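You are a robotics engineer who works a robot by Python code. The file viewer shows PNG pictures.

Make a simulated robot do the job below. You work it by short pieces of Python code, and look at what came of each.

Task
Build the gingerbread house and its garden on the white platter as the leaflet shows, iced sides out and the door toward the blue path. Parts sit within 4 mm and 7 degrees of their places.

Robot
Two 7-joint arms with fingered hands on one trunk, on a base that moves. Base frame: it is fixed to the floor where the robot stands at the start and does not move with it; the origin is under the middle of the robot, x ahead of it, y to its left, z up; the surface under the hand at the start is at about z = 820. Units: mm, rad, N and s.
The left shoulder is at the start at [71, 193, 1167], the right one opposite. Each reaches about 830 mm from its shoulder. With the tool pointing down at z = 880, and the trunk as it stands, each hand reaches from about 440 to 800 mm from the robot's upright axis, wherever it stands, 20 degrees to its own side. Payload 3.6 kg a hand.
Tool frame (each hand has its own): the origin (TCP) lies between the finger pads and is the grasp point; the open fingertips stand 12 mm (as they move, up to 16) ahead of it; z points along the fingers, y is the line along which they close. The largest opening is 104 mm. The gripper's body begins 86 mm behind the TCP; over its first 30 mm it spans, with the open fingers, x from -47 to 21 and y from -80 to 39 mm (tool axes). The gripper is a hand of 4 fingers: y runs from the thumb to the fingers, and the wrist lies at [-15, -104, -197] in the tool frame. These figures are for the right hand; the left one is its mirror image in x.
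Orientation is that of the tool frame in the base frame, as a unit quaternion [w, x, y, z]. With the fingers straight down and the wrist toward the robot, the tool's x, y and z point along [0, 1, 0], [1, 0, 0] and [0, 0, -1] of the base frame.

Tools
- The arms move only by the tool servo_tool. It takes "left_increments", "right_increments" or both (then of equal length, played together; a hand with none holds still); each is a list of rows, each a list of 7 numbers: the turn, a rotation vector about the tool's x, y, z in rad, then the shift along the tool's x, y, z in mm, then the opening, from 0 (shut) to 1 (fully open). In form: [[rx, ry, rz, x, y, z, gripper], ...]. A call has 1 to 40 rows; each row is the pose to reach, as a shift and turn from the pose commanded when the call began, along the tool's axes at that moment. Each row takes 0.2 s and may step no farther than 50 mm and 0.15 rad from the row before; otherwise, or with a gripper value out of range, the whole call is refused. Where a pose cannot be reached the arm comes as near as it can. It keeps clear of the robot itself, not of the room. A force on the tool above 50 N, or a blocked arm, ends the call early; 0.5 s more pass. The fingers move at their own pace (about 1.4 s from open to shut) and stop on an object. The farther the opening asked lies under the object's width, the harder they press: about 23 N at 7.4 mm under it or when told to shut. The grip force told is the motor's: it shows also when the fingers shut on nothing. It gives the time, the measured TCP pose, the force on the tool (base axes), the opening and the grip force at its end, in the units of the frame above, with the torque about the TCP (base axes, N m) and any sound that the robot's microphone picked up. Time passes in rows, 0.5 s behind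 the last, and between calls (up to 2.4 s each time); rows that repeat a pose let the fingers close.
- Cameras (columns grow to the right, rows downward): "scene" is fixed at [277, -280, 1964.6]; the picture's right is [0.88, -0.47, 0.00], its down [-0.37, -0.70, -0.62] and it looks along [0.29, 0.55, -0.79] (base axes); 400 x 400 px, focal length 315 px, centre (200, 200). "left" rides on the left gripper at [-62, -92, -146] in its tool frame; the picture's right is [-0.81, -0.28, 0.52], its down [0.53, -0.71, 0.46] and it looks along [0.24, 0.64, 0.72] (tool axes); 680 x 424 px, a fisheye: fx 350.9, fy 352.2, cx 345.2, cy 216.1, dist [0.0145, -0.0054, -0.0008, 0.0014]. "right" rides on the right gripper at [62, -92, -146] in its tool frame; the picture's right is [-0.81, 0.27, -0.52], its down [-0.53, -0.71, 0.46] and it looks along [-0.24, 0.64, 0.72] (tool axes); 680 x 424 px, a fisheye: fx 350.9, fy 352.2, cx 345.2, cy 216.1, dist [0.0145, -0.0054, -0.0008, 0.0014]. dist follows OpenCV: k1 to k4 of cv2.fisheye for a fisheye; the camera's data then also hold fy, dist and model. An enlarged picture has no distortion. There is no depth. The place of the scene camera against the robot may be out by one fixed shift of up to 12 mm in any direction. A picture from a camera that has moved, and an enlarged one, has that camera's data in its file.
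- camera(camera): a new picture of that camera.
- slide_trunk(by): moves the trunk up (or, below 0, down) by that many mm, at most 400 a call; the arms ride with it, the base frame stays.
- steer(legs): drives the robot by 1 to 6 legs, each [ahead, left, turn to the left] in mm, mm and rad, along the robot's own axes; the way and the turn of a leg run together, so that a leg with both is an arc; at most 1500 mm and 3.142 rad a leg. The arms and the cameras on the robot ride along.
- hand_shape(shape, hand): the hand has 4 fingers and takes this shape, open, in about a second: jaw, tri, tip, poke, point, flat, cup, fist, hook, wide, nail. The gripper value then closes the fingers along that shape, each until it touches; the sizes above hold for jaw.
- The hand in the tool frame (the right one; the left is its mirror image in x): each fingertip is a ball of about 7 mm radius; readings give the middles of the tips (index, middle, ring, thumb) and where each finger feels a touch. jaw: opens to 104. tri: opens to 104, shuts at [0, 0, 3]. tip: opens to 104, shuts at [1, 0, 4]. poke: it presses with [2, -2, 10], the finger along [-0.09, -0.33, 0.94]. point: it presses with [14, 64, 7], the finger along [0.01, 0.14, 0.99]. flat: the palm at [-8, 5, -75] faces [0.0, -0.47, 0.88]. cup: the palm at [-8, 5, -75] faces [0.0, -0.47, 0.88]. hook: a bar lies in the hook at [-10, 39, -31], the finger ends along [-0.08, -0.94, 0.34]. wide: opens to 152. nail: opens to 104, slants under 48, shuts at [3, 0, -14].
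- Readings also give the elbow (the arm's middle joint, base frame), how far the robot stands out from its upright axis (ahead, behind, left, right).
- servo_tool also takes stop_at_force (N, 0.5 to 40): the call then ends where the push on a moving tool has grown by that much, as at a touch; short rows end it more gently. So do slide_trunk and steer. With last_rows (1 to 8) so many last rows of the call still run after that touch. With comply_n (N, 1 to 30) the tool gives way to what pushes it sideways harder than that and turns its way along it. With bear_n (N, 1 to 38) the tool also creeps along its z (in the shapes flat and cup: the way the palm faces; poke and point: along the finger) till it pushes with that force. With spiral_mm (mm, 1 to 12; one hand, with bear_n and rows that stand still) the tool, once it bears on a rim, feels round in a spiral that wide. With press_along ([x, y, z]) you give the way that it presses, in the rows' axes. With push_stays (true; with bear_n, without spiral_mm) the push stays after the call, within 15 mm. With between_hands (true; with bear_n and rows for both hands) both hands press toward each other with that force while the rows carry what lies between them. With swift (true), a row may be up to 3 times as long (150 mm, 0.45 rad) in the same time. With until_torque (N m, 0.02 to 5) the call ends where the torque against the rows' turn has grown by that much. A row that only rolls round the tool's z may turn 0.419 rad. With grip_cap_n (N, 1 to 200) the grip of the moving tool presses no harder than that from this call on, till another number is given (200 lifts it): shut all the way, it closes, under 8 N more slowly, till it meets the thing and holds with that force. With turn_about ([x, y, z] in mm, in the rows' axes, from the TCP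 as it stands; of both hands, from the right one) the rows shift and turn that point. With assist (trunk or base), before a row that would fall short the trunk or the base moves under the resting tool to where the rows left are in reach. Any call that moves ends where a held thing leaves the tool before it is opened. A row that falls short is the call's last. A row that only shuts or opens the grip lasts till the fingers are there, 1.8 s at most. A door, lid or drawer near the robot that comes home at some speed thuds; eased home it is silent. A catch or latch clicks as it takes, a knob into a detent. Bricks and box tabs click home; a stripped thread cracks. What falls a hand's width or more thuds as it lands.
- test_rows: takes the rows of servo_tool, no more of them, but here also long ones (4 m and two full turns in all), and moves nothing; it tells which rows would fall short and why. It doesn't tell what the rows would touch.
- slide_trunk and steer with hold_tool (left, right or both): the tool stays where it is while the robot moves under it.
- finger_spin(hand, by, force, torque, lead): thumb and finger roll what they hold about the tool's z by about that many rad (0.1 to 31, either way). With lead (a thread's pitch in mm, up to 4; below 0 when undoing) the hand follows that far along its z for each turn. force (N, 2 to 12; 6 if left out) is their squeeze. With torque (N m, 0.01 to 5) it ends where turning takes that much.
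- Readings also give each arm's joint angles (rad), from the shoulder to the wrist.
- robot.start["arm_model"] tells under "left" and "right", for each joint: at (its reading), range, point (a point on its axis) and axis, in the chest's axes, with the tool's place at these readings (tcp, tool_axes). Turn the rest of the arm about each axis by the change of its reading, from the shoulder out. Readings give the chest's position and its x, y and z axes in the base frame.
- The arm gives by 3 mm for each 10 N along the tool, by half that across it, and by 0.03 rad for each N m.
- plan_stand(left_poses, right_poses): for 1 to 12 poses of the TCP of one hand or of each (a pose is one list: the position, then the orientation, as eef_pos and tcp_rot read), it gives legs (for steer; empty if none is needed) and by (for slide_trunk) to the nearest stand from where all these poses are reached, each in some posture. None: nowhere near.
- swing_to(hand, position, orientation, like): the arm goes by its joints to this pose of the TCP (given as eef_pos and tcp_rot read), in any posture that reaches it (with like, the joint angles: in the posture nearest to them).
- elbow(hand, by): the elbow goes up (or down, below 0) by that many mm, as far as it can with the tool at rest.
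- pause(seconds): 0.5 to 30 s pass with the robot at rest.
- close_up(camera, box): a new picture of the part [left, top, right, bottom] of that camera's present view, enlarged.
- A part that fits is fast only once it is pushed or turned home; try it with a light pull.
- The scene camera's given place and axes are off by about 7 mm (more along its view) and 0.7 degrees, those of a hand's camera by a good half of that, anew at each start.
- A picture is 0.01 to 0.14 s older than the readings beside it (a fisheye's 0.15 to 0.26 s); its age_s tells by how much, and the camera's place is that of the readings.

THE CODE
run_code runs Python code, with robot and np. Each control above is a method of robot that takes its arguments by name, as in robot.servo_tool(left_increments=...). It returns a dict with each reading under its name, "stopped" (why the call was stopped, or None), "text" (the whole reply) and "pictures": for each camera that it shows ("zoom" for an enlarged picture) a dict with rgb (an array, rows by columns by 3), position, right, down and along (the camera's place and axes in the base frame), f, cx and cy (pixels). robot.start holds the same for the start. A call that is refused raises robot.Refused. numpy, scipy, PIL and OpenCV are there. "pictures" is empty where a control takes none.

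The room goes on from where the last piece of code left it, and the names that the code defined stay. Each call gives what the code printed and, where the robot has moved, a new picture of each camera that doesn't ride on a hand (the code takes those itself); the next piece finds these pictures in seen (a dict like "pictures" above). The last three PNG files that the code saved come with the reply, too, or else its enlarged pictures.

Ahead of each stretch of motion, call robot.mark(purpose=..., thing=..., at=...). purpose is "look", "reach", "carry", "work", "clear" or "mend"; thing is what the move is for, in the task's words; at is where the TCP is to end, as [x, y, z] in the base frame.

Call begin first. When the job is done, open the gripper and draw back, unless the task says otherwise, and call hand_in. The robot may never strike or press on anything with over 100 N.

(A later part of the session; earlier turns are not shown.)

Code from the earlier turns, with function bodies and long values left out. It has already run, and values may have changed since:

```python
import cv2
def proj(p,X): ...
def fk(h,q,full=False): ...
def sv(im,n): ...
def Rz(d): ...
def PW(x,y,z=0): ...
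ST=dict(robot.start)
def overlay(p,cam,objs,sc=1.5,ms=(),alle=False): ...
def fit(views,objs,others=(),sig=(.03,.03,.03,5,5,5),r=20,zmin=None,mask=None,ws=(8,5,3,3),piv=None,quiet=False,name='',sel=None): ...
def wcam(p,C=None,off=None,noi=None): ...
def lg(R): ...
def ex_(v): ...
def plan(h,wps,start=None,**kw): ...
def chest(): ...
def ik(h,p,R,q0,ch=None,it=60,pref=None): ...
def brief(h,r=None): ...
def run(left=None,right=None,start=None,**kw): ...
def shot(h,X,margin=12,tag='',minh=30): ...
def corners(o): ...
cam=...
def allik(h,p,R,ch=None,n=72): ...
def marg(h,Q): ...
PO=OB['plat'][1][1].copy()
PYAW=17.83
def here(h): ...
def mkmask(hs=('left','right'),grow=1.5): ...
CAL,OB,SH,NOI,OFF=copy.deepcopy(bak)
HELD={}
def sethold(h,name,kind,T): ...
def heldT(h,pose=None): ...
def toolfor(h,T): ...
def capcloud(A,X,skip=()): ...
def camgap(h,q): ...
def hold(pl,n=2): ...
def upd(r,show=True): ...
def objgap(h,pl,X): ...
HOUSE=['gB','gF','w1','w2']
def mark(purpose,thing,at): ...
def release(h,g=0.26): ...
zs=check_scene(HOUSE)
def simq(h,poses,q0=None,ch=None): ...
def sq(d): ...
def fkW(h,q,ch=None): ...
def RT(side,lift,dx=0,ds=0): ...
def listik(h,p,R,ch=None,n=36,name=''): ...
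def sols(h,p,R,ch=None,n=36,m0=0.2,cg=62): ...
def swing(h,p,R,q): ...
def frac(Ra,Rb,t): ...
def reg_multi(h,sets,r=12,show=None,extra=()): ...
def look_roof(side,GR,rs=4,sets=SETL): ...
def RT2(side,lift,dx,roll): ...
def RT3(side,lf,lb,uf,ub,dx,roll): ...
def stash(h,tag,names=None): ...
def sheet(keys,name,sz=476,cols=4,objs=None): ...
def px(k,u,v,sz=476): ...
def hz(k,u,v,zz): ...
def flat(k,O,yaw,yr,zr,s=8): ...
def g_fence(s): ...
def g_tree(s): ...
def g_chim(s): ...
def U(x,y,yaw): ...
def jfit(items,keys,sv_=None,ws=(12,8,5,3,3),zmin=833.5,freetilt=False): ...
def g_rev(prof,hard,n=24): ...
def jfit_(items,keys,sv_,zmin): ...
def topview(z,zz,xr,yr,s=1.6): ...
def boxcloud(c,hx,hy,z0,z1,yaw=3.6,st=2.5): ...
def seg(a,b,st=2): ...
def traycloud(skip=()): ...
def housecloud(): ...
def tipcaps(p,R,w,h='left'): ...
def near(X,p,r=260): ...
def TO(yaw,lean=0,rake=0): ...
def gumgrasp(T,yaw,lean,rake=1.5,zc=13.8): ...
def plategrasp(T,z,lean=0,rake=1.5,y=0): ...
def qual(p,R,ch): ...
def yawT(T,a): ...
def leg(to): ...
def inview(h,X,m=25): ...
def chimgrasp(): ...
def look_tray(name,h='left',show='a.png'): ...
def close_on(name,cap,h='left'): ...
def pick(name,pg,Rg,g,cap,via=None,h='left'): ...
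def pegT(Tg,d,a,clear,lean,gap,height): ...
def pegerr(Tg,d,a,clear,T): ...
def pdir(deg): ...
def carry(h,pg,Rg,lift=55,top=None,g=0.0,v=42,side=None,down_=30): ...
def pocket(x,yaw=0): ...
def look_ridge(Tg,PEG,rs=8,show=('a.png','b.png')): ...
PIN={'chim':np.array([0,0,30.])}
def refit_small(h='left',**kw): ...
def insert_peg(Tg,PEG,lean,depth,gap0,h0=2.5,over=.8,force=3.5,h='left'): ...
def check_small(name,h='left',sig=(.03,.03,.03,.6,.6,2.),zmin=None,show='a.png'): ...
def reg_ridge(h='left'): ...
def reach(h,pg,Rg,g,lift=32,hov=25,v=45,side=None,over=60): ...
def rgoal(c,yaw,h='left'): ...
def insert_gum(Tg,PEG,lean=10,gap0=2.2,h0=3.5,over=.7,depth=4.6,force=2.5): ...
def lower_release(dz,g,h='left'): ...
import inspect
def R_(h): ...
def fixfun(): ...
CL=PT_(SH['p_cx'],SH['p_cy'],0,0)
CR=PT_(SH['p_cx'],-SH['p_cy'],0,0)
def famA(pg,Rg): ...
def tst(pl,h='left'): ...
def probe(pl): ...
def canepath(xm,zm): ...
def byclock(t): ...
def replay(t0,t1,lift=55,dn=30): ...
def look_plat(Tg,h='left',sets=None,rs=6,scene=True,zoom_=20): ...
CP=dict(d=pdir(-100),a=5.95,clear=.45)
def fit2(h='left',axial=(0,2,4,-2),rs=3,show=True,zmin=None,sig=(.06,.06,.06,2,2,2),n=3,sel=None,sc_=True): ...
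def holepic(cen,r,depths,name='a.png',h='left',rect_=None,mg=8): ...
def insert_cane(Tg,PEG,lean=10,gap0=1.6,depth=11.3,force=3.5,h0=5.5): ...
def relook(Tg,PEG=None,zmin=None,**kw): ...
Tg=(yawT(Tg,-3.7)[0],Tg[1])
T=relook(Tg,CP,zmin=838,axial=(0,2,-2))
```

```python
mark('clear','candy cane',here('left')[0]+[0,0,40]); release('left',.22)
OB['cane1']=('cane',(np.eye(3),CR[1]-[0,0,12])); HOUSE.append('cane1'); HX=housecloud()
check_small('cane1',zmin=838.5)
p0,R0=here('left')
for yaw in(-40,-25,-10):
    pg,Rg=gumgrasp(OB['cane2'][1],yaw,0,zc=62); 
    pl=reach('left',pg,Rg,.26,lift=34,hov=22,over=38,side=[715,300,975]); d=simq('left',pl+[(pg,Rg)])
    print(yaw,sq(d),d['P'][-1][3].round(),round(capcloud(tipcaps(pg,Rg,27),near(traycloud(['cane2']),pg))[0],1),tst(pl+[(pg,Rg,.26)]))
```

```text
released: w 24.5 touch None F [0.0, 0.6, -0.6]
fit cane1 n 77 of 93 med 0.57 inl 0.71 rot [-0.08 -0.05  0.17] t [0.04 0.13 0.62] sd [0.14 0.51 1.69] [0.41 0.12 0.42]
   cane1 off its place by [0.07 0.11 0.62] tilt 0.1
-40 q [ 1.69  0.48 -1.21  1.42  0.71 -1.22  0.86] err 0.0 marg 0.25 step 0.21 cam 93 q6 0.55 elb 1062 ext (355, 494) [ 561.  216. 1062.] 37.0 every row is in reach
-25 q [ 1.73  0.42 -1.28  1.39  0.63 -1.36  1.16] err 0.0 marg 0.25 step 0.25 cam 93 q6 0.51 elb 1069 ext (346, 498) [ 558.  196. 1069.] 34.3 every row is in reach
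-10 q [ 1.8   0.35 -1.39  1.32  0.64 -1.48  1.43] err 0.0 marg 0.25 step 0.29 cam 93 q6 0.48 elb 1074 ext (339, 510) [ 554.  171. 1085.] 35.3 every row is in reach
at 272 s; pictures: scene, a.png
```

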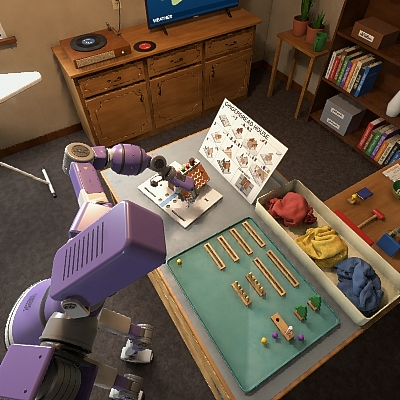

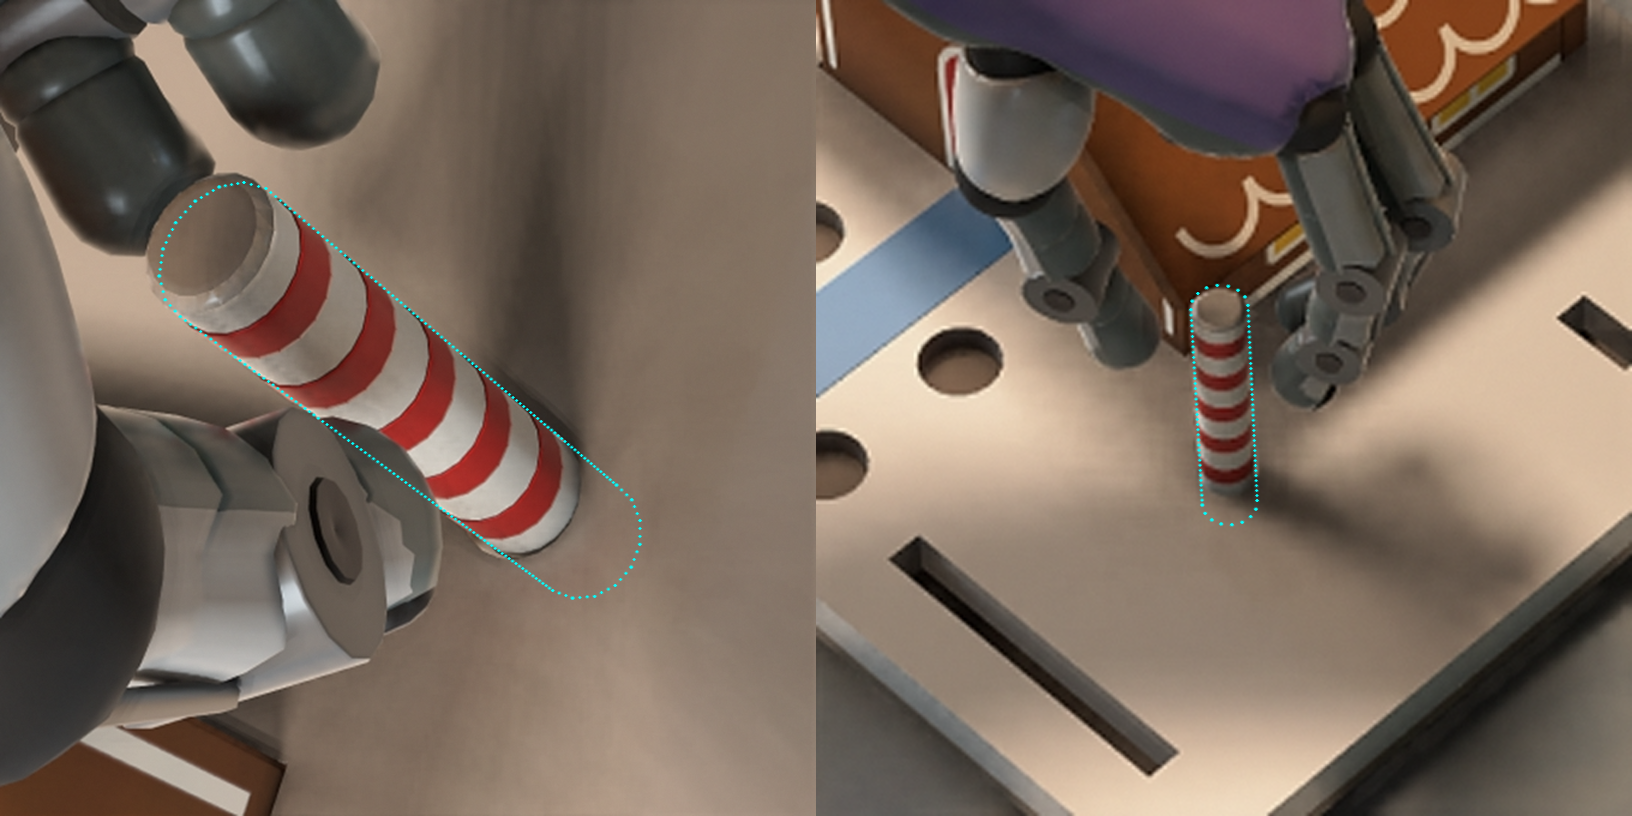

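```python
def hgap(pl,X,w=None): 
    out=[]
    for ps in pl:
        Y=near(X,ps[0],300); out.append(round(capcloud(tipcaps(ps[0],ps[1],max(6,104*ps[2]) if w is None else w),Y)[0]) if len(Y) else 99)
    return out
sv_=HELD.get('left')
for yaw in(-25,-5):
    pg,Rg=gumgrasp(OB['cane2'][1],yaw,0,zc=62); pl=reach('left',pg,Rg,.26,lift=34,hov=22,over=38,side=[715,300,975]); q1=simq('left',pl+[(pg,Rg)])['q']
    HELD['left']=('cane2','cane',(Rg.T,Rg.T@(OB['cane2'][1][1]-pg)))
    for py in(30,45):
      for dd_ in(70,100,140):
        CP=dict(d=pdir(dd_),a=5.95,clear=.45); Tg=rgoal(CL[1],py); ph,Rh=toolfor('left',pegT(Tg,lean=10,gap=1.8,height=7,**CP))
        w=[(pg+[0,0,24],Rg,0,6),(pg+[0,8,55],Rg,0,16),(np.array([715,45,975]),Rg,0,60),(np.array([700,330,1010]),frac(Rg,Rh,.2),0,90),(PW(-100,0,195),frac(Rg,Rh,.7),0,60),(ph+[0,0,62],Rh,0,35),(ph,Rh,0)]
        pl=hold(plan('left',w,start=(pg,Rg,0),v=42,w=.12,acc=2.5,dec=3)); d=simq('left',pl,q0=q1); gaps=[]; ins=[]
        for (l,g_,z_),w_ in(((10,1.8,3),6),((10,-.7,-1.5),6),((0,.45,-4),6),((0,.45,-12),6),((0,.45,-12),22)):
            pp,RR=toolfor('left',pegT(Tg,lean=l,gap=g_,height=z_,**CP)); gaps.append(round(capcloud(tipcaps(pp,RR,w_),near(HX,pp))[0],1)); ins.append((pp,RR))
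        d2=simq('left',ins,q0=d['q'])
        print(yaw,py,dd_,sq(d),d['P'][-1][3].round(),'|',d2['q'],d2['marg'],gaps,min(hgap(pl,HX[::3])),min(objgap('left',pl,HX)))
    HELD.pop('left')
```

```text
-25 30 70 q [ 1.53  2.46 -1.82  1.75  1.86 -0.35  0.41] err 18.6 marg 0.03 step 0.65 cam 93 q6 0.35 elb 1048 ext (333, 496) [ 245.  574. 1271.] | [ 0.51  2.28 -1.7   1.91  2.14  0.45  0.61] 0.12 [17.1, 15.7, 5.5, -0.0, 1.5] 20 7
-25 30 100 q [ 1.44  2.48 -1.88  1.81  1.9  -0.13  0.4 ] err 60.2 marg 0.03 step 1.01 cam 93 q6 0.13 elb 1018 ext (326, 496) [ 246.  567. 1288.] | [ 0.54  2.28 -1.71  1.91  2.16  0.43  0.58] 0.1 [18.3, 16.8, 5.5, -0.0, 1.5] 21 7
-25 30 140 q [ 1.48  2.53 -1.92  1.93  0.35 -0.14  1.87] err 111.9 marg 0.03 step 1.06 cam 93 q6 0.14 elb 1005 ext (315, 496) [ 228.  566. 1285.] | [ 1.23  2.39 -1.83  1.91  0.43 -0.21  1.92] 0.04 [16.4, 14.4, 5.5, -0.0, 1.5] 19 6
-25 45 70 q [ 1.53  2.45 -1.76  1.82  1.4  -0.51  1.08] err 0.0 marg 0.03 step 0.36 cam 93 q6 0.51 elb 1074 ext (326, 496) [ 249.  575. 1271.] | [ 1.41  2.4  -1.79  1.97  0.77 -0.55  1.7 ] 0.13 [18.8, 17.5, 7.5, 2.3, 5.8] 21 7
-25 45 100 q [ 1.3   2.45 -1.82  1.89  1.03 -0.22  1.58] err 39.3 marg 0.03 step 0.79 cam 93 q6 0.22 elb 1034 ext (319, 496) [ 272.  557. 1311.] | [ 1.35  2.39 -1.79  1.97  0.75 -0.52  1.77] 0.13 [19.9, 18.6, 7.5, 2.3, 5.8] 23 7
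-25 45 140 q [ 1.37  2.49 -1.87  2.    0.4  -0.34  2.13] err 68.7 marg 0.03 step 0.98 cam 93 q6 0.34 elb 1018 ext (308, 496) [ 252.  560. 1304.] | [ 1.15  2.36 -1.76  1.97  0.59 -0.42  2.05] 0.08 [18.2, 16.2, 7.5, 2.3, 5.8] 21 7
-5 30 70 q [ 1.53  2.46 -1.82  1.75  1.86 -0.35  0.41] err 18.6 marg 0.03 step 0.65 cam 93 q6 0.35 elb 1048 ext (318, 515) [ 245.  574. 1271.] | [ 0.51  2.28 -1.7   1.91  2.14  0.45  0.61] 0.12 [17.1, 15.7, 5.5, -0.0, 1.5] 20 7
-5 30 100 q [ 1.44  2.48 -1.88  1.81  1.9  -0.13  0.4 ] err 60.2 marg 0.03 step 1.01 cam 93 q6 0.13 elb 1018 ext (312, 515) [ 246.  567. 1288.] | [ 0.54  2.28 -1.71  1.91  2.16  0.43  0.58] 0.1 [18.3, 16.8, 5.5, -0.0, 1.5] 21 7
-5 30 140 q [ 1.48  2.53 -1.92  1.93  0.35 -0.14  1.87] err 111.9 marg 0.03 step 1.06 cam 93 q6 0.14 elb 1006 ext (301, 515) [ 228.  566. 1285.] | [ 1.23  2.39 -1.83  1.91  0.43 -0.21  1.92] 0.04 [16.4, 14.4, 5.5, -0.0, 1.5] 19 6
-5 45 70 q [ 1.53  2.45 -1.76  1.82  1.4  -0.52  1.07] err 0.0 marg 0.03 step 0.37 cam 93 q6 0.52 elb 1093 ext (315, 515) [ 248.  575. 1269.] | [ 1.41  2.4  -1.8   1.97  0.78 -0.55  1.7 ] 0.13 [18.8, 17.5, 7.5, 2.3, 5.8] 21 7
-5 45 100 q [ 1.29  2.45 -1.82  1.89  1.03 -0.22  1.58] err 38.7 marg 0.03 step 0.77 cam 93 q6 0.22 elb 1039 ext (307, 515) [ 272.  557. 1311.] | [ 1.35  2.39 -1.79  1.97  0.75 -0.52  1.77] 0.13 [19.9, 18.6, 7.5, 2.3, 5.8] 23 7
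-5 45 140 q [ 1.37  2.49 -1.87  2.    0.4  -0.34  2.13] err 68.9 marg 0.03 step 1.0 cam 93 q6 0.34 elb 1022 ext (297, 515) [ 252.  560. 1304.] | [ 1.15  2.36 -1.76  1.97  0.59 -0.42  2.05] 0.08 [18.2, 16.2, 7.5, 2.3, 5.8] 21 6
at 272 s; pictures: none, as the robot has not moved
```

```python
AM=robot.start['arm_model']['left']; RNG=np.array(AM['range'])
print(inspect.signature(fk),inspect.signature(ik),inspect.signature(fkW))
out=fk('left',np.array(ST['left_joint angles']),chest()); print([np.shape(o) for o in out])
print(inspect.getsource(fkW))
```

```text
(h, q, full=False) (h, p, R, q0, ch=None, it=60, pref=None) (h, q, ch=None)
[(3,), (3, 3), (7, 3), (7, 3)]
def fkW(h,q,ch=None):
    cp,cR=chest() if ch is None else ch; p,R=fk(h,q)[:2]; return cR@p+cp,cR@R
at 272 s; pictures: none, as the robot has not moved
```

```python
def jac(q,ch):
    cp,cR=ch; p,R,P,A=fk('left',q,True); p=cR@p+cp; R=cR@R; P=P@cR.T+cp; A=A@cR.T
    return p,R,P,np.vstack([np.cross(A,p-P).T/300,A.T]),np.cross(A,P[3]-P)[:,2]*(np.arange(7)<3)
def sim2(poses,q0=None,bias=1.0,lim=.06,sub=2):
    q=np.array(ST['left_joint angles'] if q0 is None else q0,float); ch=chest(); o=[];QQ=[];PP=[]; prev=jac(q,ch)[:2]
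    for ps in poses:
        q_=q.copy()
        for s in range(1,sub+1):
            pt=prev[0]+(ps[0]-prev[0])*s/sub; Rt=frac(prev[1],ps[1],s/sub)
            for it in range(5):
                p,R,P,J,ez=jac(q,ch); e=np.r_[(pt-p)/300,lg(Rt@R.T)]; fixed=np.zeros(7,bool); dq0=np.zeros(7)
                for k in range(3):
                    Jf=J*(~fixed); dq=dq0+Jf.T@np.linalg.solve(Jf@Jf.T+1e-4*np.eye(6),e-J@dq0)
                    if it==0 and not fixed.any() and bias:
                        n=np.linalg.svd(J)[2][-1]; g_=n@ez; dq=dq-n*np.sign(g_)*min(.03,bias/sub/max(abs(g_),1e-6))
                    lo=RNG[:,0]+lim-q; hi=RNG[:,1]-lim-q; bad=((dq<lo-1e-9)|(dq>hi+1e-9))&~fixed
                    if not bad.any(): break
                    fixed|=bad; dq0=np.where(fixed,np.clip(dq,lo,hi),0)
                q=q+np.clip(dq,-.3,.3)
        p,R,P,J,ez=jac(q,ch); prev=(ps[0],ps[1]); o.append((np.linalg.norm(p-ps[0]),0,marg('left',q),np.abs(q-q_).max(),camgap('left',q),abs(q[5]),P[3,2],np.linalg.norm(P[5]-P[1]))); QQ.append(q.copy()); PP.append(P)
    o=np.array(o)
    return dict(q=q,err=round(o[:,0].max(),1),marg=round(o[:,2].min(),2),step=round(o[:,3].max(),2),cam=round(o[:,4].min()),q6=round(o[:,5].min(),2),elb=round(o[:,6].min()),ext=(round(o[:,7].min()),round(o[:,7].max())),P=PP,Q=QQ)
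yaw=-15
pg,Rg=gumgrasp(OB['cane2'][1],yaw,0,zc=63); pl0=reach('left',pg,Rg,.26,lift=34,hov=22,over=38,side=[715,300,975]); d0=sim2(pl0+[(pg,Rg)]); q1=d0['q']; print(sq(d0))
HELD['left']=('cane2','cane',(Rg.T,Rg.T@(OB['cane2'][1][1]-pg)))
for py in(45,55):
  for dd_ in(50,80):
    for xv,zv in((-100,190),(-135,135),(-160,100)):
        CP=dict(d=pdir(dd_),a=5.95,clear=.45); Tg=rgoal(CL[1],py); ph,Rh=toolfor('left',pegT(Tg,lean=10,gap=1.8,height=7,**CP))
        w=[(pg+[0,0,24],Rg,0,6),(pg+[0,8,55],Rg,0,16),(np.array([715,45,965]),Rg,0,60),(np.array([680,300,975]),Rg,0,90),(PW(xv,-10,zv),frac(Rg,Rh,.3),0,60),(ph+[0,0,35]-pdir(0)*12+pdir(90)*8,Rh,0,25),(ph,Rh,0)]
        pl=hold(plan('left',w,start=(pg,Rg,0),v=42,w=.12,acc=2.5,dec=3)); d=sim2(pl,q0=q1); gaps=[]; ins=[]
        for (l,g_,z_),w_ in(((10,1.8,3),6),((10,-.7,-1.5),6),((0,.45,-4),6),((0,.45,-12),6),((0,.45,-12),22)):
            pp,RR=toolfor('left',pegT(Tg,lean=l,gap=g_,height=z_,**CP)); gaps.append(round(capcloud(tipcaps(pp,RR,w_),near(HX,pp))[0],1)); ins.append((pp,RR))
        d2=sim2(ins,q0=d['q'])
        print(py,dd_,xv,sq(d),d['P'][-1][3].round(),'|',d2['q'],d2['marg'],gaps,min(hgap(pl,HX[::3])),min(objgap('left',pl,HX)),tst(pl0[:-2:2]+[(pg,Rg,0)]+pl[:-2])[:60])
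HELD.pop('left');
```

```text
q [ 1.49  0.23 -0.84  1.35  0.24 -1.59  1.04] err 0.0 marg 0.25 step 0.34 cam 93 q6 0.36 elb 1006 ext (342, 505)
45 50 -100 q [ 0.04  0.6   1.58  1.8   0.54 -1.79  0.27] err 0.0 marg 0.06 step 0.3 cam 86 q6 1.61 elb 946 ext (306, 504) [305. 508. 946.] | [ 0.09  0.44  1.52  1.97  0.39 -1.65  0.25] 0.22 [17.8, 16.1, 8.2, 2.8, 6.2] 21 11 every row is in reach
45 50 -135 q [ 0.08  0.6   1.59  1.8   0.5  -1.81  0.24] err 0.0 marg 0.09 step 0.3 cam 85 q6 1.61 elb 941 ext (294, 504) [312. 502. 941.] | [ 0.14  0.44  1.53  1.97  0.36 -1.67  0.21] 0.21 [17.8, 16.1, 8.2, 2.8, 6.2] 18 11 every row is in reach
45 50 -160 q [ 0.02  0.6   1.58  1.8   0.55 -1.78  0.29] err 0.0 marg 0.15 step 0.3 cam 86 q6 1.61 elb 929 ext (283, 504) [301. 510. 948.] | [ 0.07  0.44  1.51  1.97  0.41 -1.64  0.27] 0.23 [17.8, 16.1, 8.2, 2.8, 6.2] 18 11 every row is in reach
45 80 -100 q [ 0.11  0.55  1.65  1.84  0.53 -1.77  0.21] err 0.0 marg 0.06 step 0.3 cam 86 q6 1.61 elb 929 ext (305, 504) [305. 490. 929.] | [ 0.16  0.44  1.53  1.97  0.35 -1.67  0.18] 0.25 [20.1, 18.9, 8.2, 2.8, 6.2] 23 12 every row is in reach
45 80 -135 q [ 0.12  0.55  1.65  1.84  0.52 -1.77  0.21] err 0.0 marg 0.11 step 0.3 cam 85 q6 1.61 elb 928 ext (293, 504) [306. 490. 928.] | [ 0.17  0.44  1.53  1.97  0.34 -1.68  0.18] 0.24 [20.1, 18.9, 8.2, 2.8, 6.2] 21 12 every row is in reach
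45 80 -160 q [ 0.05  0.54  1.63  1.84  0.58 -1.74  0.26] err 0.0 marg 0.15 step 0.3 cam 86 q6 1.61 elb 926 ext (282, 504) [293. 498. 935.] | [ 0.09  0.44  1.52  1.97  0.39 -1.65  0.25] 0.28 [20.1, 18.9, 8.2, 2.8, 6.2] 22 12 every row is in reach
55 50 -100 q [ 0.02  0.62  1.53  1.82  0.45 -1.83  0.46] err 0.0 marg 0.06 step 0.3 cam 88 q6 1.61 elb 949 ext (305, 504) [307. 510. 949.] | [ 0.06  0.46  1.45  1.99  0.29 -1.69  0.46] 0.19 [18.7, 16.7, 9.6, 4.5, 9.1] 22 10 every row is in reach
55 50 -135 q [ 0.09  0.61  1.54  1.82  0.39 -1.85  0.4 ] err 0.0 marg 0.08 step 0.3 cam 86 q6 1.61 elb 941 ext (292, 504) [318. 501. 941.] | [ 0.14  0.45  1.47  1.99  0.24 -1.71  0.39] 0.16 [18.7, 16.7, 9.6, 4.5, 9.1] 18 10 every row is in reach
55 50 -160 q [ 0.04  0.62  1.53  1.82  0.44 -1.83  0.45] err 0.0 marg 0.1 step 0.3 cam 87 q6 1.61 elb 928 ext (281, 504) [309. 509. 947.] | [ 0.08  0.46  1.46  1.99  0.28 -1.69  0.45] 0.18 [18.7, 16.7, 9.6, 4.5, 9.1] 19 10 every row is in reach
55 80 -100 q [ 0.1   0.56  1.59  1.86  0.43 -1.8   0.4 ] err 0.0 marg 0.06 step 0.3 cam 87 q6 1.61 elb 931 ext (304, 504) [306. 493. 931.] | [ 0.13  0.45  1.47  1.99  0.24 -1.71  0.4 ] 0.21 [20.9, 19.4, 9.6, 4.5, 9.1] 24 12 every row is in reach
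55 80 -135 q [ 0.13  0.56  1.6   1.86  0.4  -1.81  0.37] err 0.0 marg 0.11 step 0.3 cam 86 q6 1.61 elb 928 ext (292, 504) [312. 488. 928.] | [ 0.17  0.45  1.48  1.99  0.22 -1.72  0.36] 0.2 [20.9, 19.4, 9.6, 4.5, 9.1] 21 12 every row is in reach
55 80 -160 q [ 0.07  0.56  1.59  1.86  0.46 -1.79  0.42] err 0.0 marg 0.14 step 0.3 cam 87 q6 1.61 elb 926 ext (280, 504) [301. 497. 934.] | [ 0.1   0.46  1.46  1.99  0.27 -1.7   0.43] 0.22 [20.9, 19.4, 9.6, 4.5, 9.1] 22 12 every row is in reach
at 272 s; pictures: scene
```

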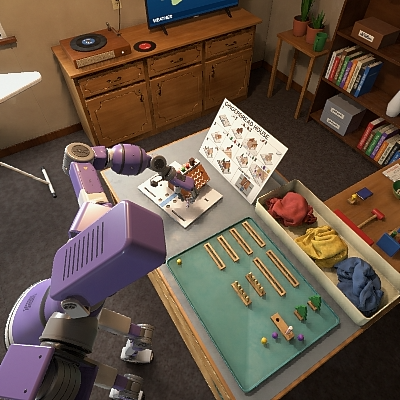

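```python
TX=traycloud(); print(hgap(pl0,np.vstack([TX,HX])[::2]),tst(pl0))
assert min(hgap(pl0,np.vstack([TX,HX])[::2])[2:])>8
mark('reach','candy cane',pg); run(left=pl0)
look_tray('cane2')
```

```text
[6, 22, 45, 83, 122, 125, 128, 128, 125, 110, 93, 86, 83, 85, 73, 56, 35, 19, 15, 15, 15] every row is in reach
t 277.2 rows 21 stopped: None left_mean force: [0.38, -0.19, 0.03] | right_mean force: [0.06, -0.21, 0.06] | left joints allow a turn about the tool's z of: [1.92, -1.047]
left pos [ 685.67 -150.96  913.21] F [-0.6, 0.4, -0.3] T [-0.01, 0.02, -0.02] w 28.2 gf 0.1 q [ 1.57  0.28 -0.94  1.38  0.35 -1.61  1.1 ] elb [533.2, 166.8, 1028.7]
   off target [1.58 0.02 1.93] [-0.14 -0.07  0.04]
register left n 48 inl 0.77 hand is off its reading by [-2.33 -3.32 -2.32] [-0.01  0.01 -0.  ]
register left n 348 inl 0.69 hand is off its reading by [-2.45 -3.43 -2.59] [-0.14  0.19 -0.19]
fit cane2 (with pur1,pur2) n 54 of 56 med 0.44 inl 0.83 rot [-0. -0.  0.] t [-0.3  -0.26 -0.  ] sd [0.01 0.01 0.01] [0.13 0.07 0.01]
at 277 s; pictures: scene, a.png
```

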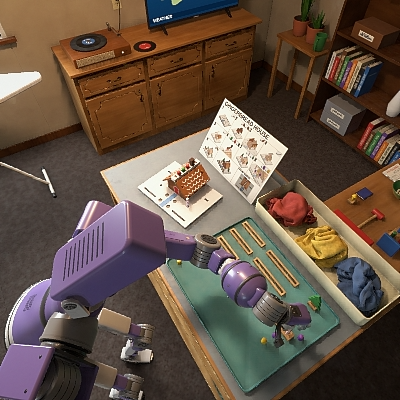

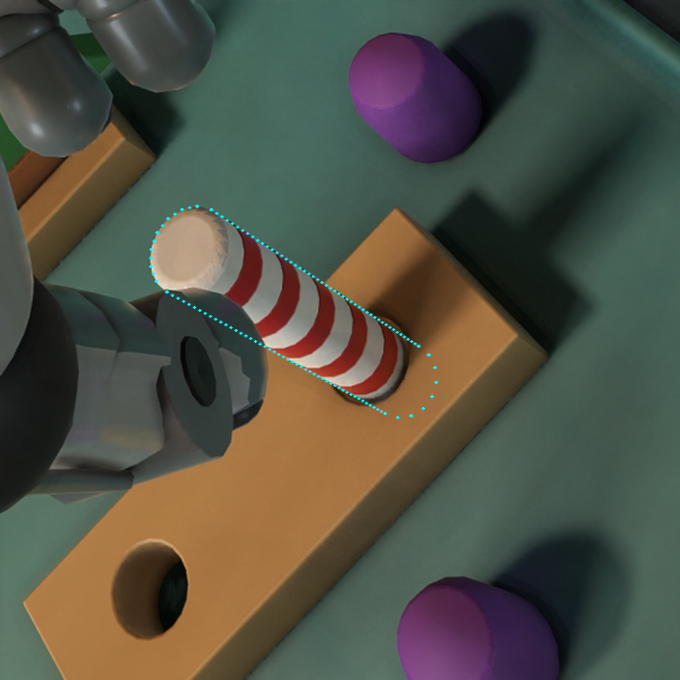

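```python
pg,Rg=gumgrasp(OB['cane2'][1],-15,0,zc=63.5); PIN['cane2']=np.array([0,0,63.5]); hole2=OB['cane2'][1][1].copy()
pick('cane2',pg,Rg,.26,8)
T=refit_small(zmin=836); print(T)
```

```text
t 278.3 rows 4 stopped: None left joints allow a turn about the tool's z of: [1.92, -1.047]
left pos [ 683.92 -148.13  890.05] F [0.1, -0.5, -0.1] T [-0.04, -0.03, -0.03] w 28.2 gf 0.1 q [ 1.54  0.29 -0.95  1.38  0.33 -1.58  1.11] elb [531.4, 171.3, 1019.6]
   off target [0.13 3.1  0.28] [ 0.27 -0.12 -0.02]
closed t 279.8 touch [[-5.2, 2.8, 2.9], [3.4, 1.2, 3.4], None, [-2.2, -7.1, 3.0]] w 5.9 gf 3.4 F [0.5, -0.5, 1.3]
fit held cane2 n 35 of 35 med 0.59 inl 0.74 rot [ 0.11  0.36 -0.07] t [-0.06 -0.1   0.  ] sd [0.77 2.03 3.4 ] [1.28 0.42 1.5 ]
   axis in tool [ 0.01  0.03 -1.  ] pinch point off [-0.36  0.32  0.26] turned by [ 0.38 -0.48 -0.51] tilt 0.4
   pinch centre in tool [-0.36  1.12  3.76] touch y -0.73 -> shift along view -0.82
(array([[ 1.  ,  0.  ,  0.01],
       [-0.  ,  1.  ,  0.  ],
       [-0.01, -0.  ,  1.  ]]), array([ 684.4 , -149.19,  824.  ]))
at 280 s; pictures: scene, a.png
```

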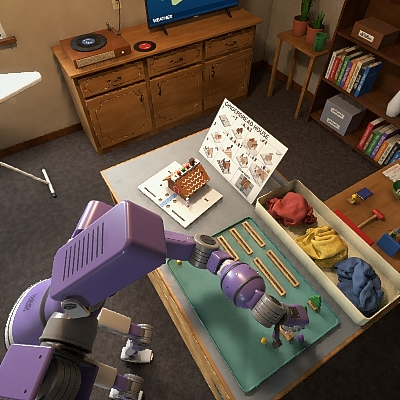

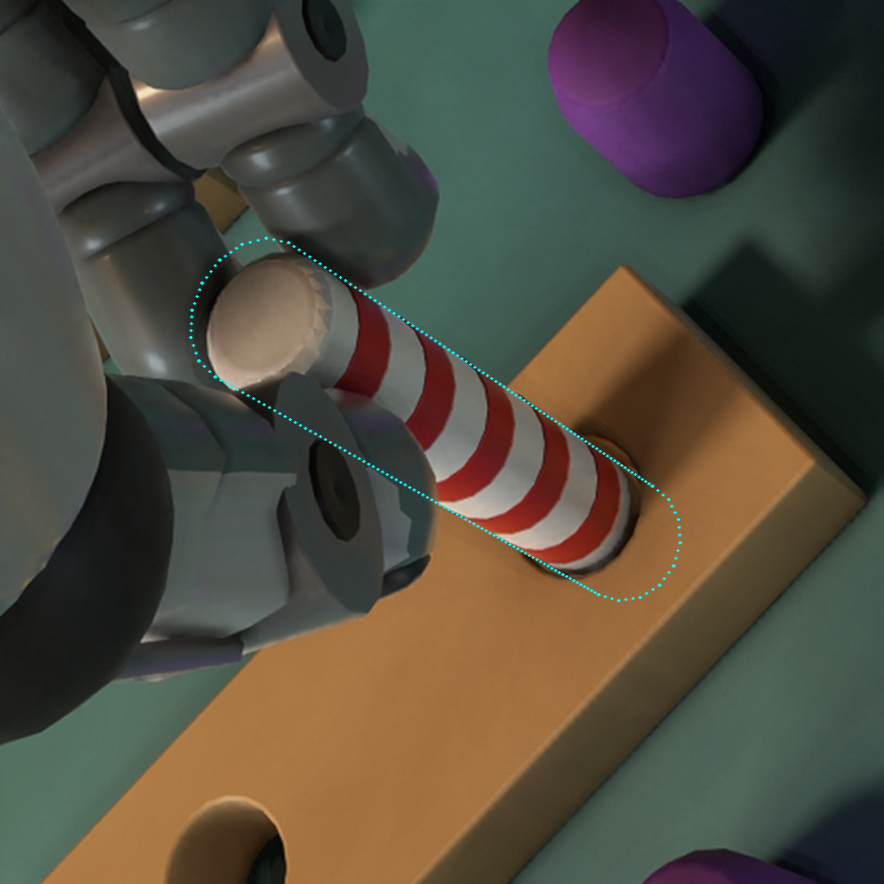

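```python
T=heldT('left'); look_plat.z=(shot('left',corners(('cane',T)),margin=26,minh=55),shot('scene',corners(('cane',T)),margin=6,minh=20))
T=fit2(axial=(0,-1.5,-3),zmin=836,sc_=False); print(T)
p0,R0=here('left')
CP=dict(d=pdir(75),a=5.95,clear=.45); Tg=rgoal(CL[1],50); ph,Rh=toolfor('left',pegT(Tg,lean=10,gap=1.8,height=8,**CP))
w=[(p0+[0,-2,24],R0,0,6),(p0+[0,6,55],R0,0,16),(np.array([715,45,968]),R0,0,60),(np.array([690,300,985]),R0,0,90),(PW(-135,-10,145),frac(R0,Rh,.3),0,60),(ph+[0,0,35]-pdir(0)*12+pdir(90)*8,Rh,0,25),(ph,Rh,0)]
pl=hold(plan('left',w,v=42,w=.12,acc=2.5,dec=3))
for b_ in(0,1): d=sim2(pl,bias=b_); print(sq(d),d['P'][-1][3].round())
TX=traycloud(['cane2']); AX=np.vstack([TX,HX]); print(objgap('left',pl,AX),hgap(pl,AX[::2]),tst(pl))
```

```text
[(22.2, [-1.0, -0.1, -3.0]), (22.2, [-0.2, -0.0, 0.0]), (21.3, [0.3, -0.0, 0.0]), (21.0, [0.3, -0.0, -3.0]), (20.9, [0.2, -0.0, -1.5])]
fit held cane2 n 35 of 36 med 0.53 inl 0.83 rot [ 0.23 -0.4   0.06] t [ 0.14 -0.02 -0.  ] sd [0.8  2.24 3.38] [1.59 0.51 2.  ]
    pinch point in tool [-0.43  0.98  6.12] axis [ 0.02  0.04 -1.  ]
(array([[ 1.  , -0.03,  0.02],
       [ 0.03,  1.  ,  0.01],
       [-0.02, -0.01,  1.  ]]), array([ 684.08, -149.38,  821.01]))
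q [ 2.91  2.51 -1.59  1.79  0.71 -1.66  0.56] err 22.0 marg 0.06 step 1.25 cam 91 q6 0.38 elb 987 ext (296, 502) [271. 543. 987.]
q [ 2.91  2.51 -1.59  1.79  0.71 -1.66  0.56] err 22.0 marg 0.06 step 1.25 cam 91 q6 0.36 elb 987 ext (296, 502) [271. 543. 987.]
[5, 20, 44, 49, 48, 30, 35, 39, 59, 74, 77, 79, 80, 84, 101, 71, 41, 35, 45, 43, 39, 33, 27, 21, 15, 14, 11, 12, 12, 12] [41, 52, 60, 68, 90, 88, 92, 97, 107, 129, 136, 138, 139, 142, 130, 101, 82, 66, 42, 33, 29, 27, 34, 40, 48, 47, 32, 26, 26, 26] every row is in reach
at 280 s; pictures: scene, a.png
```

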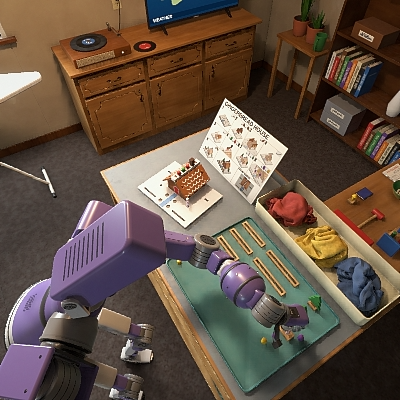

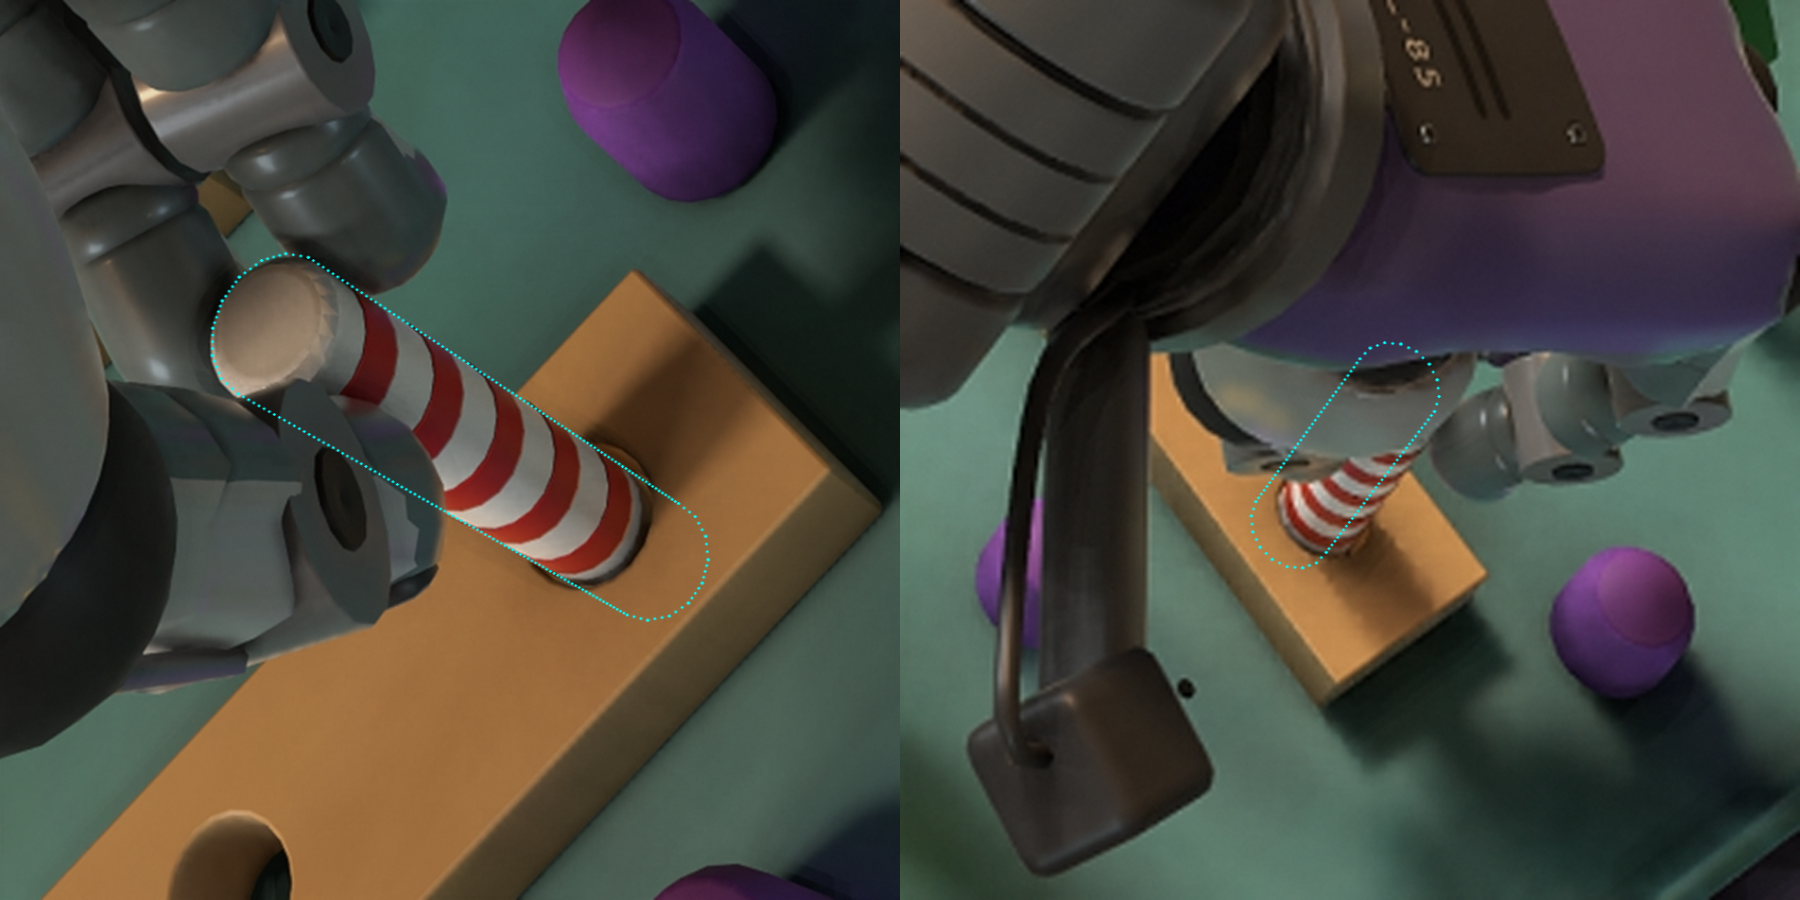

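```python
d=sim2(pl,bias=0)
for q,P,ps in list(zip(d['Q'],d['P'],pl))[10:]: print(ps[0].round(),q,P[3].round())
Q,E,dd=allik('left',p0,R0,n=288); m=(Q[:,5]<0)&(Q[:,0]>0.6)&(Q[:,1]>-0.2)&(Q[:,1]<1.2)&(Q[:,2]>-1.2); Qs,Es=Q[m],E[m]
pt,Rt=plategrasp(OB['tree1'][1],68,-10); pend,Rend=toolfor('left',(Tg[0],Tg[1]-[0,0,12]))
wb=[(pend+[0,0,35],Rend,.22,14),(PW(-135,0,135),frac(Rend,Rt,.5),.26,60),(np.array([680,300,975]),Rt,.26,90),(pt+[0,10,70],Rt,.26,35),(pt+[0,0,30],Rt,.26)]
plb=hold(plan('left',wb,start=(pend,Rend,.22),v=45,w=.12,acc=2,dec=3))
for ez in(1000,985,970,955):
    q=Qs[np.abs(Es[:,2]-ez).argmin()]
    for b_ in(0,.7):
        d=sim2(pl,q0=q,bias=b_); d2=sim2([(pend,Rend)]+plb,q0=d['q'],bias=b_); print(ez,q,b_,sq(d),d['P'][-1][3].round(),'\n      back',sq(d2))
```

```text
[699. 212. 979.] [ 0.88  1.61 -0.36  2.19  1.03 -1.22  1.09] [ 477.  518. 1173.]
[692. 253. 982.] [ 0.9   1.92 -0.55  2.22  1.11 -0.9   1.16] [ 439.  529. 1256.]
[682. 294. 983.] [ 0.99  2.09 -0.75  2.25  1.15 -0.72  1.14] [ 403.  535. 1291.]
[667. 333. 984.] [ 1.06  2.22 -0.91  2.27  1.17 -0.59  1.1 ] [ 369.  537. 1313.]
[649. 371. 984.] [ 1.11  2.33 -1.06  2.3   1.2  -0.48  1.06] [ 336.  537. 1330.]
[628. 408. 984.] [ 1.14  2.44 -1.19  2.31  1.23 -0.38  1.01] [ 305.  534. 1344.]
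[608. 444. 983.] [ 1.29  2.51 -1.33  2.31  1.35 -0.4   0.81] [ 266.  545. 1330.]
[587. 481. 983.] [ 2.54  2.51 -1.57  2.28  1.25 -1.4   0.36] [ 228.  574. 1055.]
[567. 518. 982.] [ 2.91  2.51 -1.53  2.2   1.15 -1.77  0.19] [270. 544. 988.]
[556. 553. 978.] [ 2.91  2.51 -1.48  2.12  1.1  -1.8   0.18] [269. 544. 989.]
[552. 577. 974.] [ 2.91  2.51 -1.46  2.06  1.04 -1.81  0.22] [268. 545. 989.]
[552. 597. 969.] [ 2.91  2.51 -1.46  2.01  0.98 -1.81  0.27] [268. 545. 989.]
[553. 616. 964.] [ 2.91  2.51 -1.46  1.97  0.91 -1.8   0.33] [268. 545. 989.]
[554. 635. 959.] [ 2.91  2.51 -1.47  1.93  0.85 -1.79  0.39] [268. 544. 989.]
[555. 654. 954.] [ 2.91  2.51 -1.47  1.88  0.78 -1.77  0.46] [268. 544. 989.]
[560. 668. 940.] [ 2.91  2.51 -1.51  1.83  0.73 -1.73  0.53] [269. 544. 988.]
[568. 668. 921.] [ 2.91  2.51 -1.57  1.8   0.71 -1.68  0.56] [270. 543. 987.]
[570. 668. 915.] [ 2.91  2.51 -1.59  1.79  0.71 -1.66  0.56] [271. 543. 987.]
[570. 668. 915.] [ 2.91  2.51 -1.59  1.79  0.71 -1.66  0.56] [271. 543. 987.]
[570. 668. 915.] [ 2.91  2.51 -1.59  1.79  0.71 -1.66  0.56] [271. 543. 987.]
1000 [ 1.47  0.22 -0.8   1.36  0.21 -1.61  1.01] 0 q [-0.01  0.56  1.59  1.86  0.55 -1.75  0.4 ] err 0.0 marg 0.1 step 0.32 cam 86 q6 1.61 elb 943 ext (296, 502) [287. 508. 943.] 
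      back q [ 1.53  0.25 -0.66  1.22  0.17 -1.56  1.18] err 0.0 marg 0.07 step 0.26 cam 92 q6 1.56 elb 927 ext (276, 526)
1000 [ 1.47  0.22 -0.8   1.36  0.21 -1.61  1.01] 0.7 q [ 0.11  0.56  1.61  1.86  0.45 -1.8   0.3 ] err 0.0 marg 0.06 step 0.27 cam 85 q6 1.63 elb 931 ext (296, 502) [309. 492. 931.] 
      back q [ 1.49  0.2  -0.56  1.22  0.08 -1.57  1.12] err 0.0 marg 0.06 step 0.23 cam 91 q6 1.57 elb 911 ext (276, 526)
985 [ 1.4   0.15 -0.67  1.36  0.09 -1.62  0.91] 0 q [ 0.04  0.56  1.6   1.86  0.51 -1.77  0.36] err 0.0 marg 0.06 step 0.21 cam 85 q6 1.64 elb 938 ext (296, 502) [296. 502. 938.] 
      back q [ 1.52  0.24 -0.65  1.22  0.16 -1.57  1.18] err 0.0 marg 0.06 step 0.25 cam 92 q6 1.57 elb 921 ext (276, 526)
985 [ 1.4   0.15 -0.67  1.36  0.09 -1.62  0.91] 0.7 q [ 0.11  0.56  1.61  1.86  0.45 -1.8   0.3 ] err 0.0 marg 0.06 step 0.19 cam 85 q6 1.64 elb 931 ext (296, 502) [309. 492. 931.] 
      back q [ 1.49  0.2  -0.56  1.22  0.08 -1.57  1.12] err 0.0 marg 0.06 step 0.23 cam 91 q6 1.57 elb 911 ext (276, 526)
970 [ 1.34  0.05 -0.5   1.36 -0.07 -1.62  0.78] 0 q [ 0.04  0.56  1.6   1.86  0.51 -1.77  0.36] err 0.0 marg 0.06 step 0.18 cam 85 q6 1.64 elb 938 ext (296, 502) [296. 502. 938.] 
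      back q [ 1.52  0.24 -0.65  1.22  0.16 -1.57  1.18] err 0.0 marg 0.06 step 0.25 cam 92 q6 1.57 elb 921 ext (276, 526)
970 [ 1.34  0.05 -0.5   1.36 -0.07 -1.62  0.78] 0.7 q [ 0.11  0.56  1.61  1.86  0.45 -1.8   0.3 ] err 0.0 marg 0.06 step 0.18 cam 85 q6 1.64 elb 931 ext (296, 502) [309. 492. 931.] 
      back q [ 1.49  0.2  -0.56  1.22  0.08 -1.57  1.12] err 0.0 marg 0.06 step 0.23 cam 91 q6 1.57 elb 911 ext (276, 526)
955 [ 1.25 -0.18 -0.18  1.36 -0.39 -1.56  0.52] 0 q [ 2.04  0.77  1.71  1.86 -0.96 -1.33 -1.18] err 0.0 marg 0.06 step 0.26 cam 23 q6 1.33 elb 930 ext (296, 502) [ 577.  350. 1149.] 
      back q [ 2.34 -0.34  2.51  0.89 -2.61 -0.56  0.68] err 40.6 marg 0.06 step 0.44 cam 45 q6 0.42 elb 1129 ext (276, 566)
955 [ 1.25 -0.18 -0.18  1.36 -0.39 -1.56  0.52] 0.7 q [ 2.    0.76  1.71  1.86 -0.94 -1.35 -1.17] err 0.0 marg 0.06 step 0.26 cam 23 q6 1.34 elb 930 ext (296, 502) [ 577.  349. 1142.] 
      back q [ 1.42 -0.31  0.27  1.22 -0.68 -1.4   0.58] err 0.0 marg 0.06 step 0.33 cam 41 q6 1.2 elb 966 ext (276, 526)
at 280 s; pictures: none, as the robot has not moved
```

```python
q=Qs[np.abs(Es[:,2]-992).argmin()]; d=sim2(pl,q0=q,bias=.4); d2=sim2([(pend,Rend)]+plb,q0=d['q'],bias=.4)
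def armgap(P,X):
    return round(capcloud([(P[1],P[3],60),(P[3],P[5],55)],X)[0])
AX=np.vstack([traycloud(),HX])[::4]
for q_,P,ps in list(zip(d['Q'],d['P'],pl))[::2]+list(zip(d2['Q'],d2['P'],[(pend,Rend)]+plb))[::2]: print(ps[0].round(),q_,P[3].round(),armgap(P,AX))
zs=robot.camera(camera='scene')['pictures']['scene']; cam=wcam(zs)
for uv in((100,171),(128,213),(190,305),(240,398)):
    dr=cam['right']*(uv[0]-200)/315+cam['down']*(uv[1]-200)/315+cam['along']; print(uv,(cam['position']+dr*(820-cam['position'][2])/dr[2]).round())
```

```text
[ 684. -149.  900.] [ 1.44  0.18 -0.72  1.37  0.14 -1.64  0.94] [504. 154. 995.] 116
[ 688. -120.  948.] [ 1.47  0.24 -0.66  1.5   0.19 -1.77  0.89] [ 519.  168. 1006.] 129
[701. -38. 958.] [ 1.36  0.43 -0.54  1.75  0.28 -1.84  0.82] [531. 235. 991.] 98
[711.  45. 967.] [ 1.24  0.62 -0.38  1.93  0.41 -1.86  0.76] [531. 303. 986.] 93
[707. 129. 974.] [ 1.04  0.8  -0.14  2.09  0.56 -1.85  0.72] [514. 377. 986.] 114
[699. 212. 979.] [ 0.73  0.94  0.22  2.19  0.73 -1.79  0.63] [478. 446. 992.] 114
[682. 294. 983.] [ 0.44  0.88  0.66  2.25  0.82 -1.81  0.45] [431. 478. 975.] 134
[649. 371. 984.] [ 0.29  0.75  1.02  2.3   0.88 -1.89  0.28] [385. 486. 951.] 154
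[608. 444. 983.] [ 0.17  0.64  1.33  2.31  0.94 -1.95  0.15] [341. 492. 938.] 171
[567. 518. 982.] [ 0.05  0.57  1.6   2.24  1.01 -1.95  0.04] [299. 502. 939.] 191
[552. 577. 974.] [ 0.02  0.55  1.69  2.13  0.9  -1.93  0.05] [288. 504. 940.] 194
[553. 616. 964.] [ 0.02  0.56  1.7   2.05  0.75 -1.91  0.16] [291. 506. 942.] 185
[555. 654. 954.] [ 0.03  0.59  1.69  1.94  0.6  -1.88  0.27] [298. 509. 946.] 174
[568. 668. 921.] [ 0.06  0.57  1.62  1.87  0.49 -1.8   0.33] [301. 500. 937.] 145
[570. 668. 915.] [ 0.08  0.56  1.61  1.86  0.48 -1.78  0.33] [302. 497. 934.] 140
[570. 657. 895.] [ 0.07  0.45  1.48  2.    0.32 -1.67  0.36] [280. 477. 915.] 117
[568. 646. 934.] [ 0.07  0.51  1.54  2.06  0.39 -1.79  0.33] [292. 490. 926.] 149
[556. 587. 958.] [ 0.09  0.49  1.6   2.22  0.6  -1.92  0.24] [290. 484. 921.] 184
[571. 508. 973.] [ 0.05  0.53  1.5   2.35  0.8  -1.95  0.38] [293. 493. 930.] 194
[612. 429. 974.] [ 0.14  0.62  1.24  2.39  0.78 -1.94  0.53] [333. 490. 934.] 178
[653. 351. 974.] [ 0.27  0.73  0.93  2.36  0.75 -1.88  0.67] [380. 483. 946.] 161
[684. 268. 974.] [ 0.46  0.86  0.55  2.29  0.69 -1.82  0.86] [432. 469. 967.] 136
[704. 182. 972.] [ 0.81  0.89  0.08  2.2   0.59 -1.83  1.04] [486. 427. 984.] 112
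[721.  95. 970.] [ 1.12  0.73 -0.26  2.03  0.43 -1.87  1.09] [521. 350. 983.] 100
[739.   9. 967.] [ 1.32  0.54 -0.45  1.78  0.29 -1.83  1.1 ] [535. 270. 992.] 98
[757. -78. 965.] [ 1.49  0.33 -0.56  1.44  0.19 -1.72  1.12] [ 535.  194. 1017.] 133
[ 763. -119.  931.] [ 1.52  0.23 -0.61  1.23  0.13 -1.59  1.15] [ 524.  162. 1019.] 135
[ 763. -121.  924.] [ 1.51  0.22 -0.6   1.22  0.12 -1.57  1.15] [ 522.  161. 1016.] 132
Traceback (most recent call last):
  File "code222", line 6, in <module>
    zs=robot.camera(camera='scene')['pictures']['scene']; cam=wcam(zs)
                                                              ~~~~^^^^
KeyError: 'cam'
at 280 s; pictures: none, as the robot has not moved
```

```python
mark('carry','candy cane',ph)
r=upd(robot.elbow(hand='left',by=-32)); print(r['stopped']); brief('left')
p0,R0=here('left')
w=[(p0+[0,-1.5,24],R0,0,6),(p0+[0,6,55],R0,0,16),(np.array([712,45,966]),R0,0,60),(np.array([690,300,966]),R0,0,90),(PW(-138,-10,128),frac(R0,Rh,.3),0,60),(ph+[0,0,32]-pdir(0)*12+pdir(90)*8,Rh,0,25),(ph,Rh,0)]
pl=hold(plan('left',w,v=42,w=.12,acc=2.5,dec=3)); d=sim2(pl,bias=0); print(sq(d),d['P'][-1][3].round())
AX=np.vstack([traycloud(['cane2']),HX]); og=objgap('left',pl,AX); hg=hgap(pl,AX[::2]); t_=tst(pl); print(og,hg,t_)
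assert d['q'][0]<.5 and d['err']<1 and min(og[3:])>=10 and min(hg)>15 and t_.startswith('every')
run(left=pl)
T=relook(Tg,CP,axial=(0,2,-2,4))
```

```text
None
left pos [ 685.2  -148.02  891.04] F [-1.0, 0.3, 1.6] T [-0.03, 0.02, -0.01] w 3.7 gf 5.6 q [ 1.44  0.2  -0.74  1.37  0.16 -1.62  0.97] elb [509.0, 154.8, 992.8]
q [-0.02  0.56  1.59  1.86  0.56 -1.74  0.4 ] err 0.0 marg 0.16 step 0.26 cam 87 q6 1.64 elb 938 ext (294, 500) [285. 508. 945.]
[5, 21, 44, 48, 47, 28, 31, 34, 53, 63, 63, 63, 63, 67, 86, 69, 38, 31, 46, 45, 41, 35, 29, 22, 16, 14, 12, 12, 12, 12] [40, 51, 59, 68, 90, 86, 89, 92, 100, 121, 123, 123, 122, 124, 120, 88, 66, 57, 34, 23, 20, 21, 29, 35, 44, 46, 32, 26, 26, 26] every row is in reach
t 287.0 rows 30 stopped: None left_mean force: [0.45, 0.08, -0.12] | left_touch: [[-6.3, 4.3, 4.4], [4.1, 4.0, 3.6], -, [0.0, -5.3, 2.7]] | right_mean force: [-0.38, 0.21, -0.02] | left joints allow a turn about the tool's z of: [2.269, -2.094]
left pos [567.97 666.03 914.6 ] F [0.4, -0.1, 0.4] T [0.02, 0.02, -0.01] w 3.0 gf 4.9 q [-0.18  0.55  1.57  1.87  0.67 -1.66  0.52] elb [255.5, 524.3, 965.4]
   off target [-2.04 -1.49 -0.5 ] [ 0.11  0.33 -0.01]
register left n 1659 inl 0.75 hand is off its reading by [-1.27  0.72 -1.1 ] [-0.33  0.19  0.09]
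    [(54.6, [-3.4, 0.1, -2.5]), (54.3, [-2.6, 0.9, 0.3]), (47.7, [-0.9, 4.6, 2.9]), (45.8, [-1.5, 2.6, 1.0]), (42.2, [-2.9, -0.4, -1.3])]
fit held cane2 n 100 of 111 med 0.54 inl 0.75 rot [0.13 0.07 0.05] t [-0.01 -0.19 -0.32] sd [1.36 0.67 3.18] [0.33 1.4  0.99]
    pinch point in tool [-0.83  0.73  9.14] axis [-0.03  0.08 -1.  ]
   low edge: gap 3.46 side 7.45 height 3.63 | lean along 10.1 across -3.7 yaw 1.9 | centre off [-7.88 -0.91  4.67]
at 287 s; pictures: scene, a.png
```

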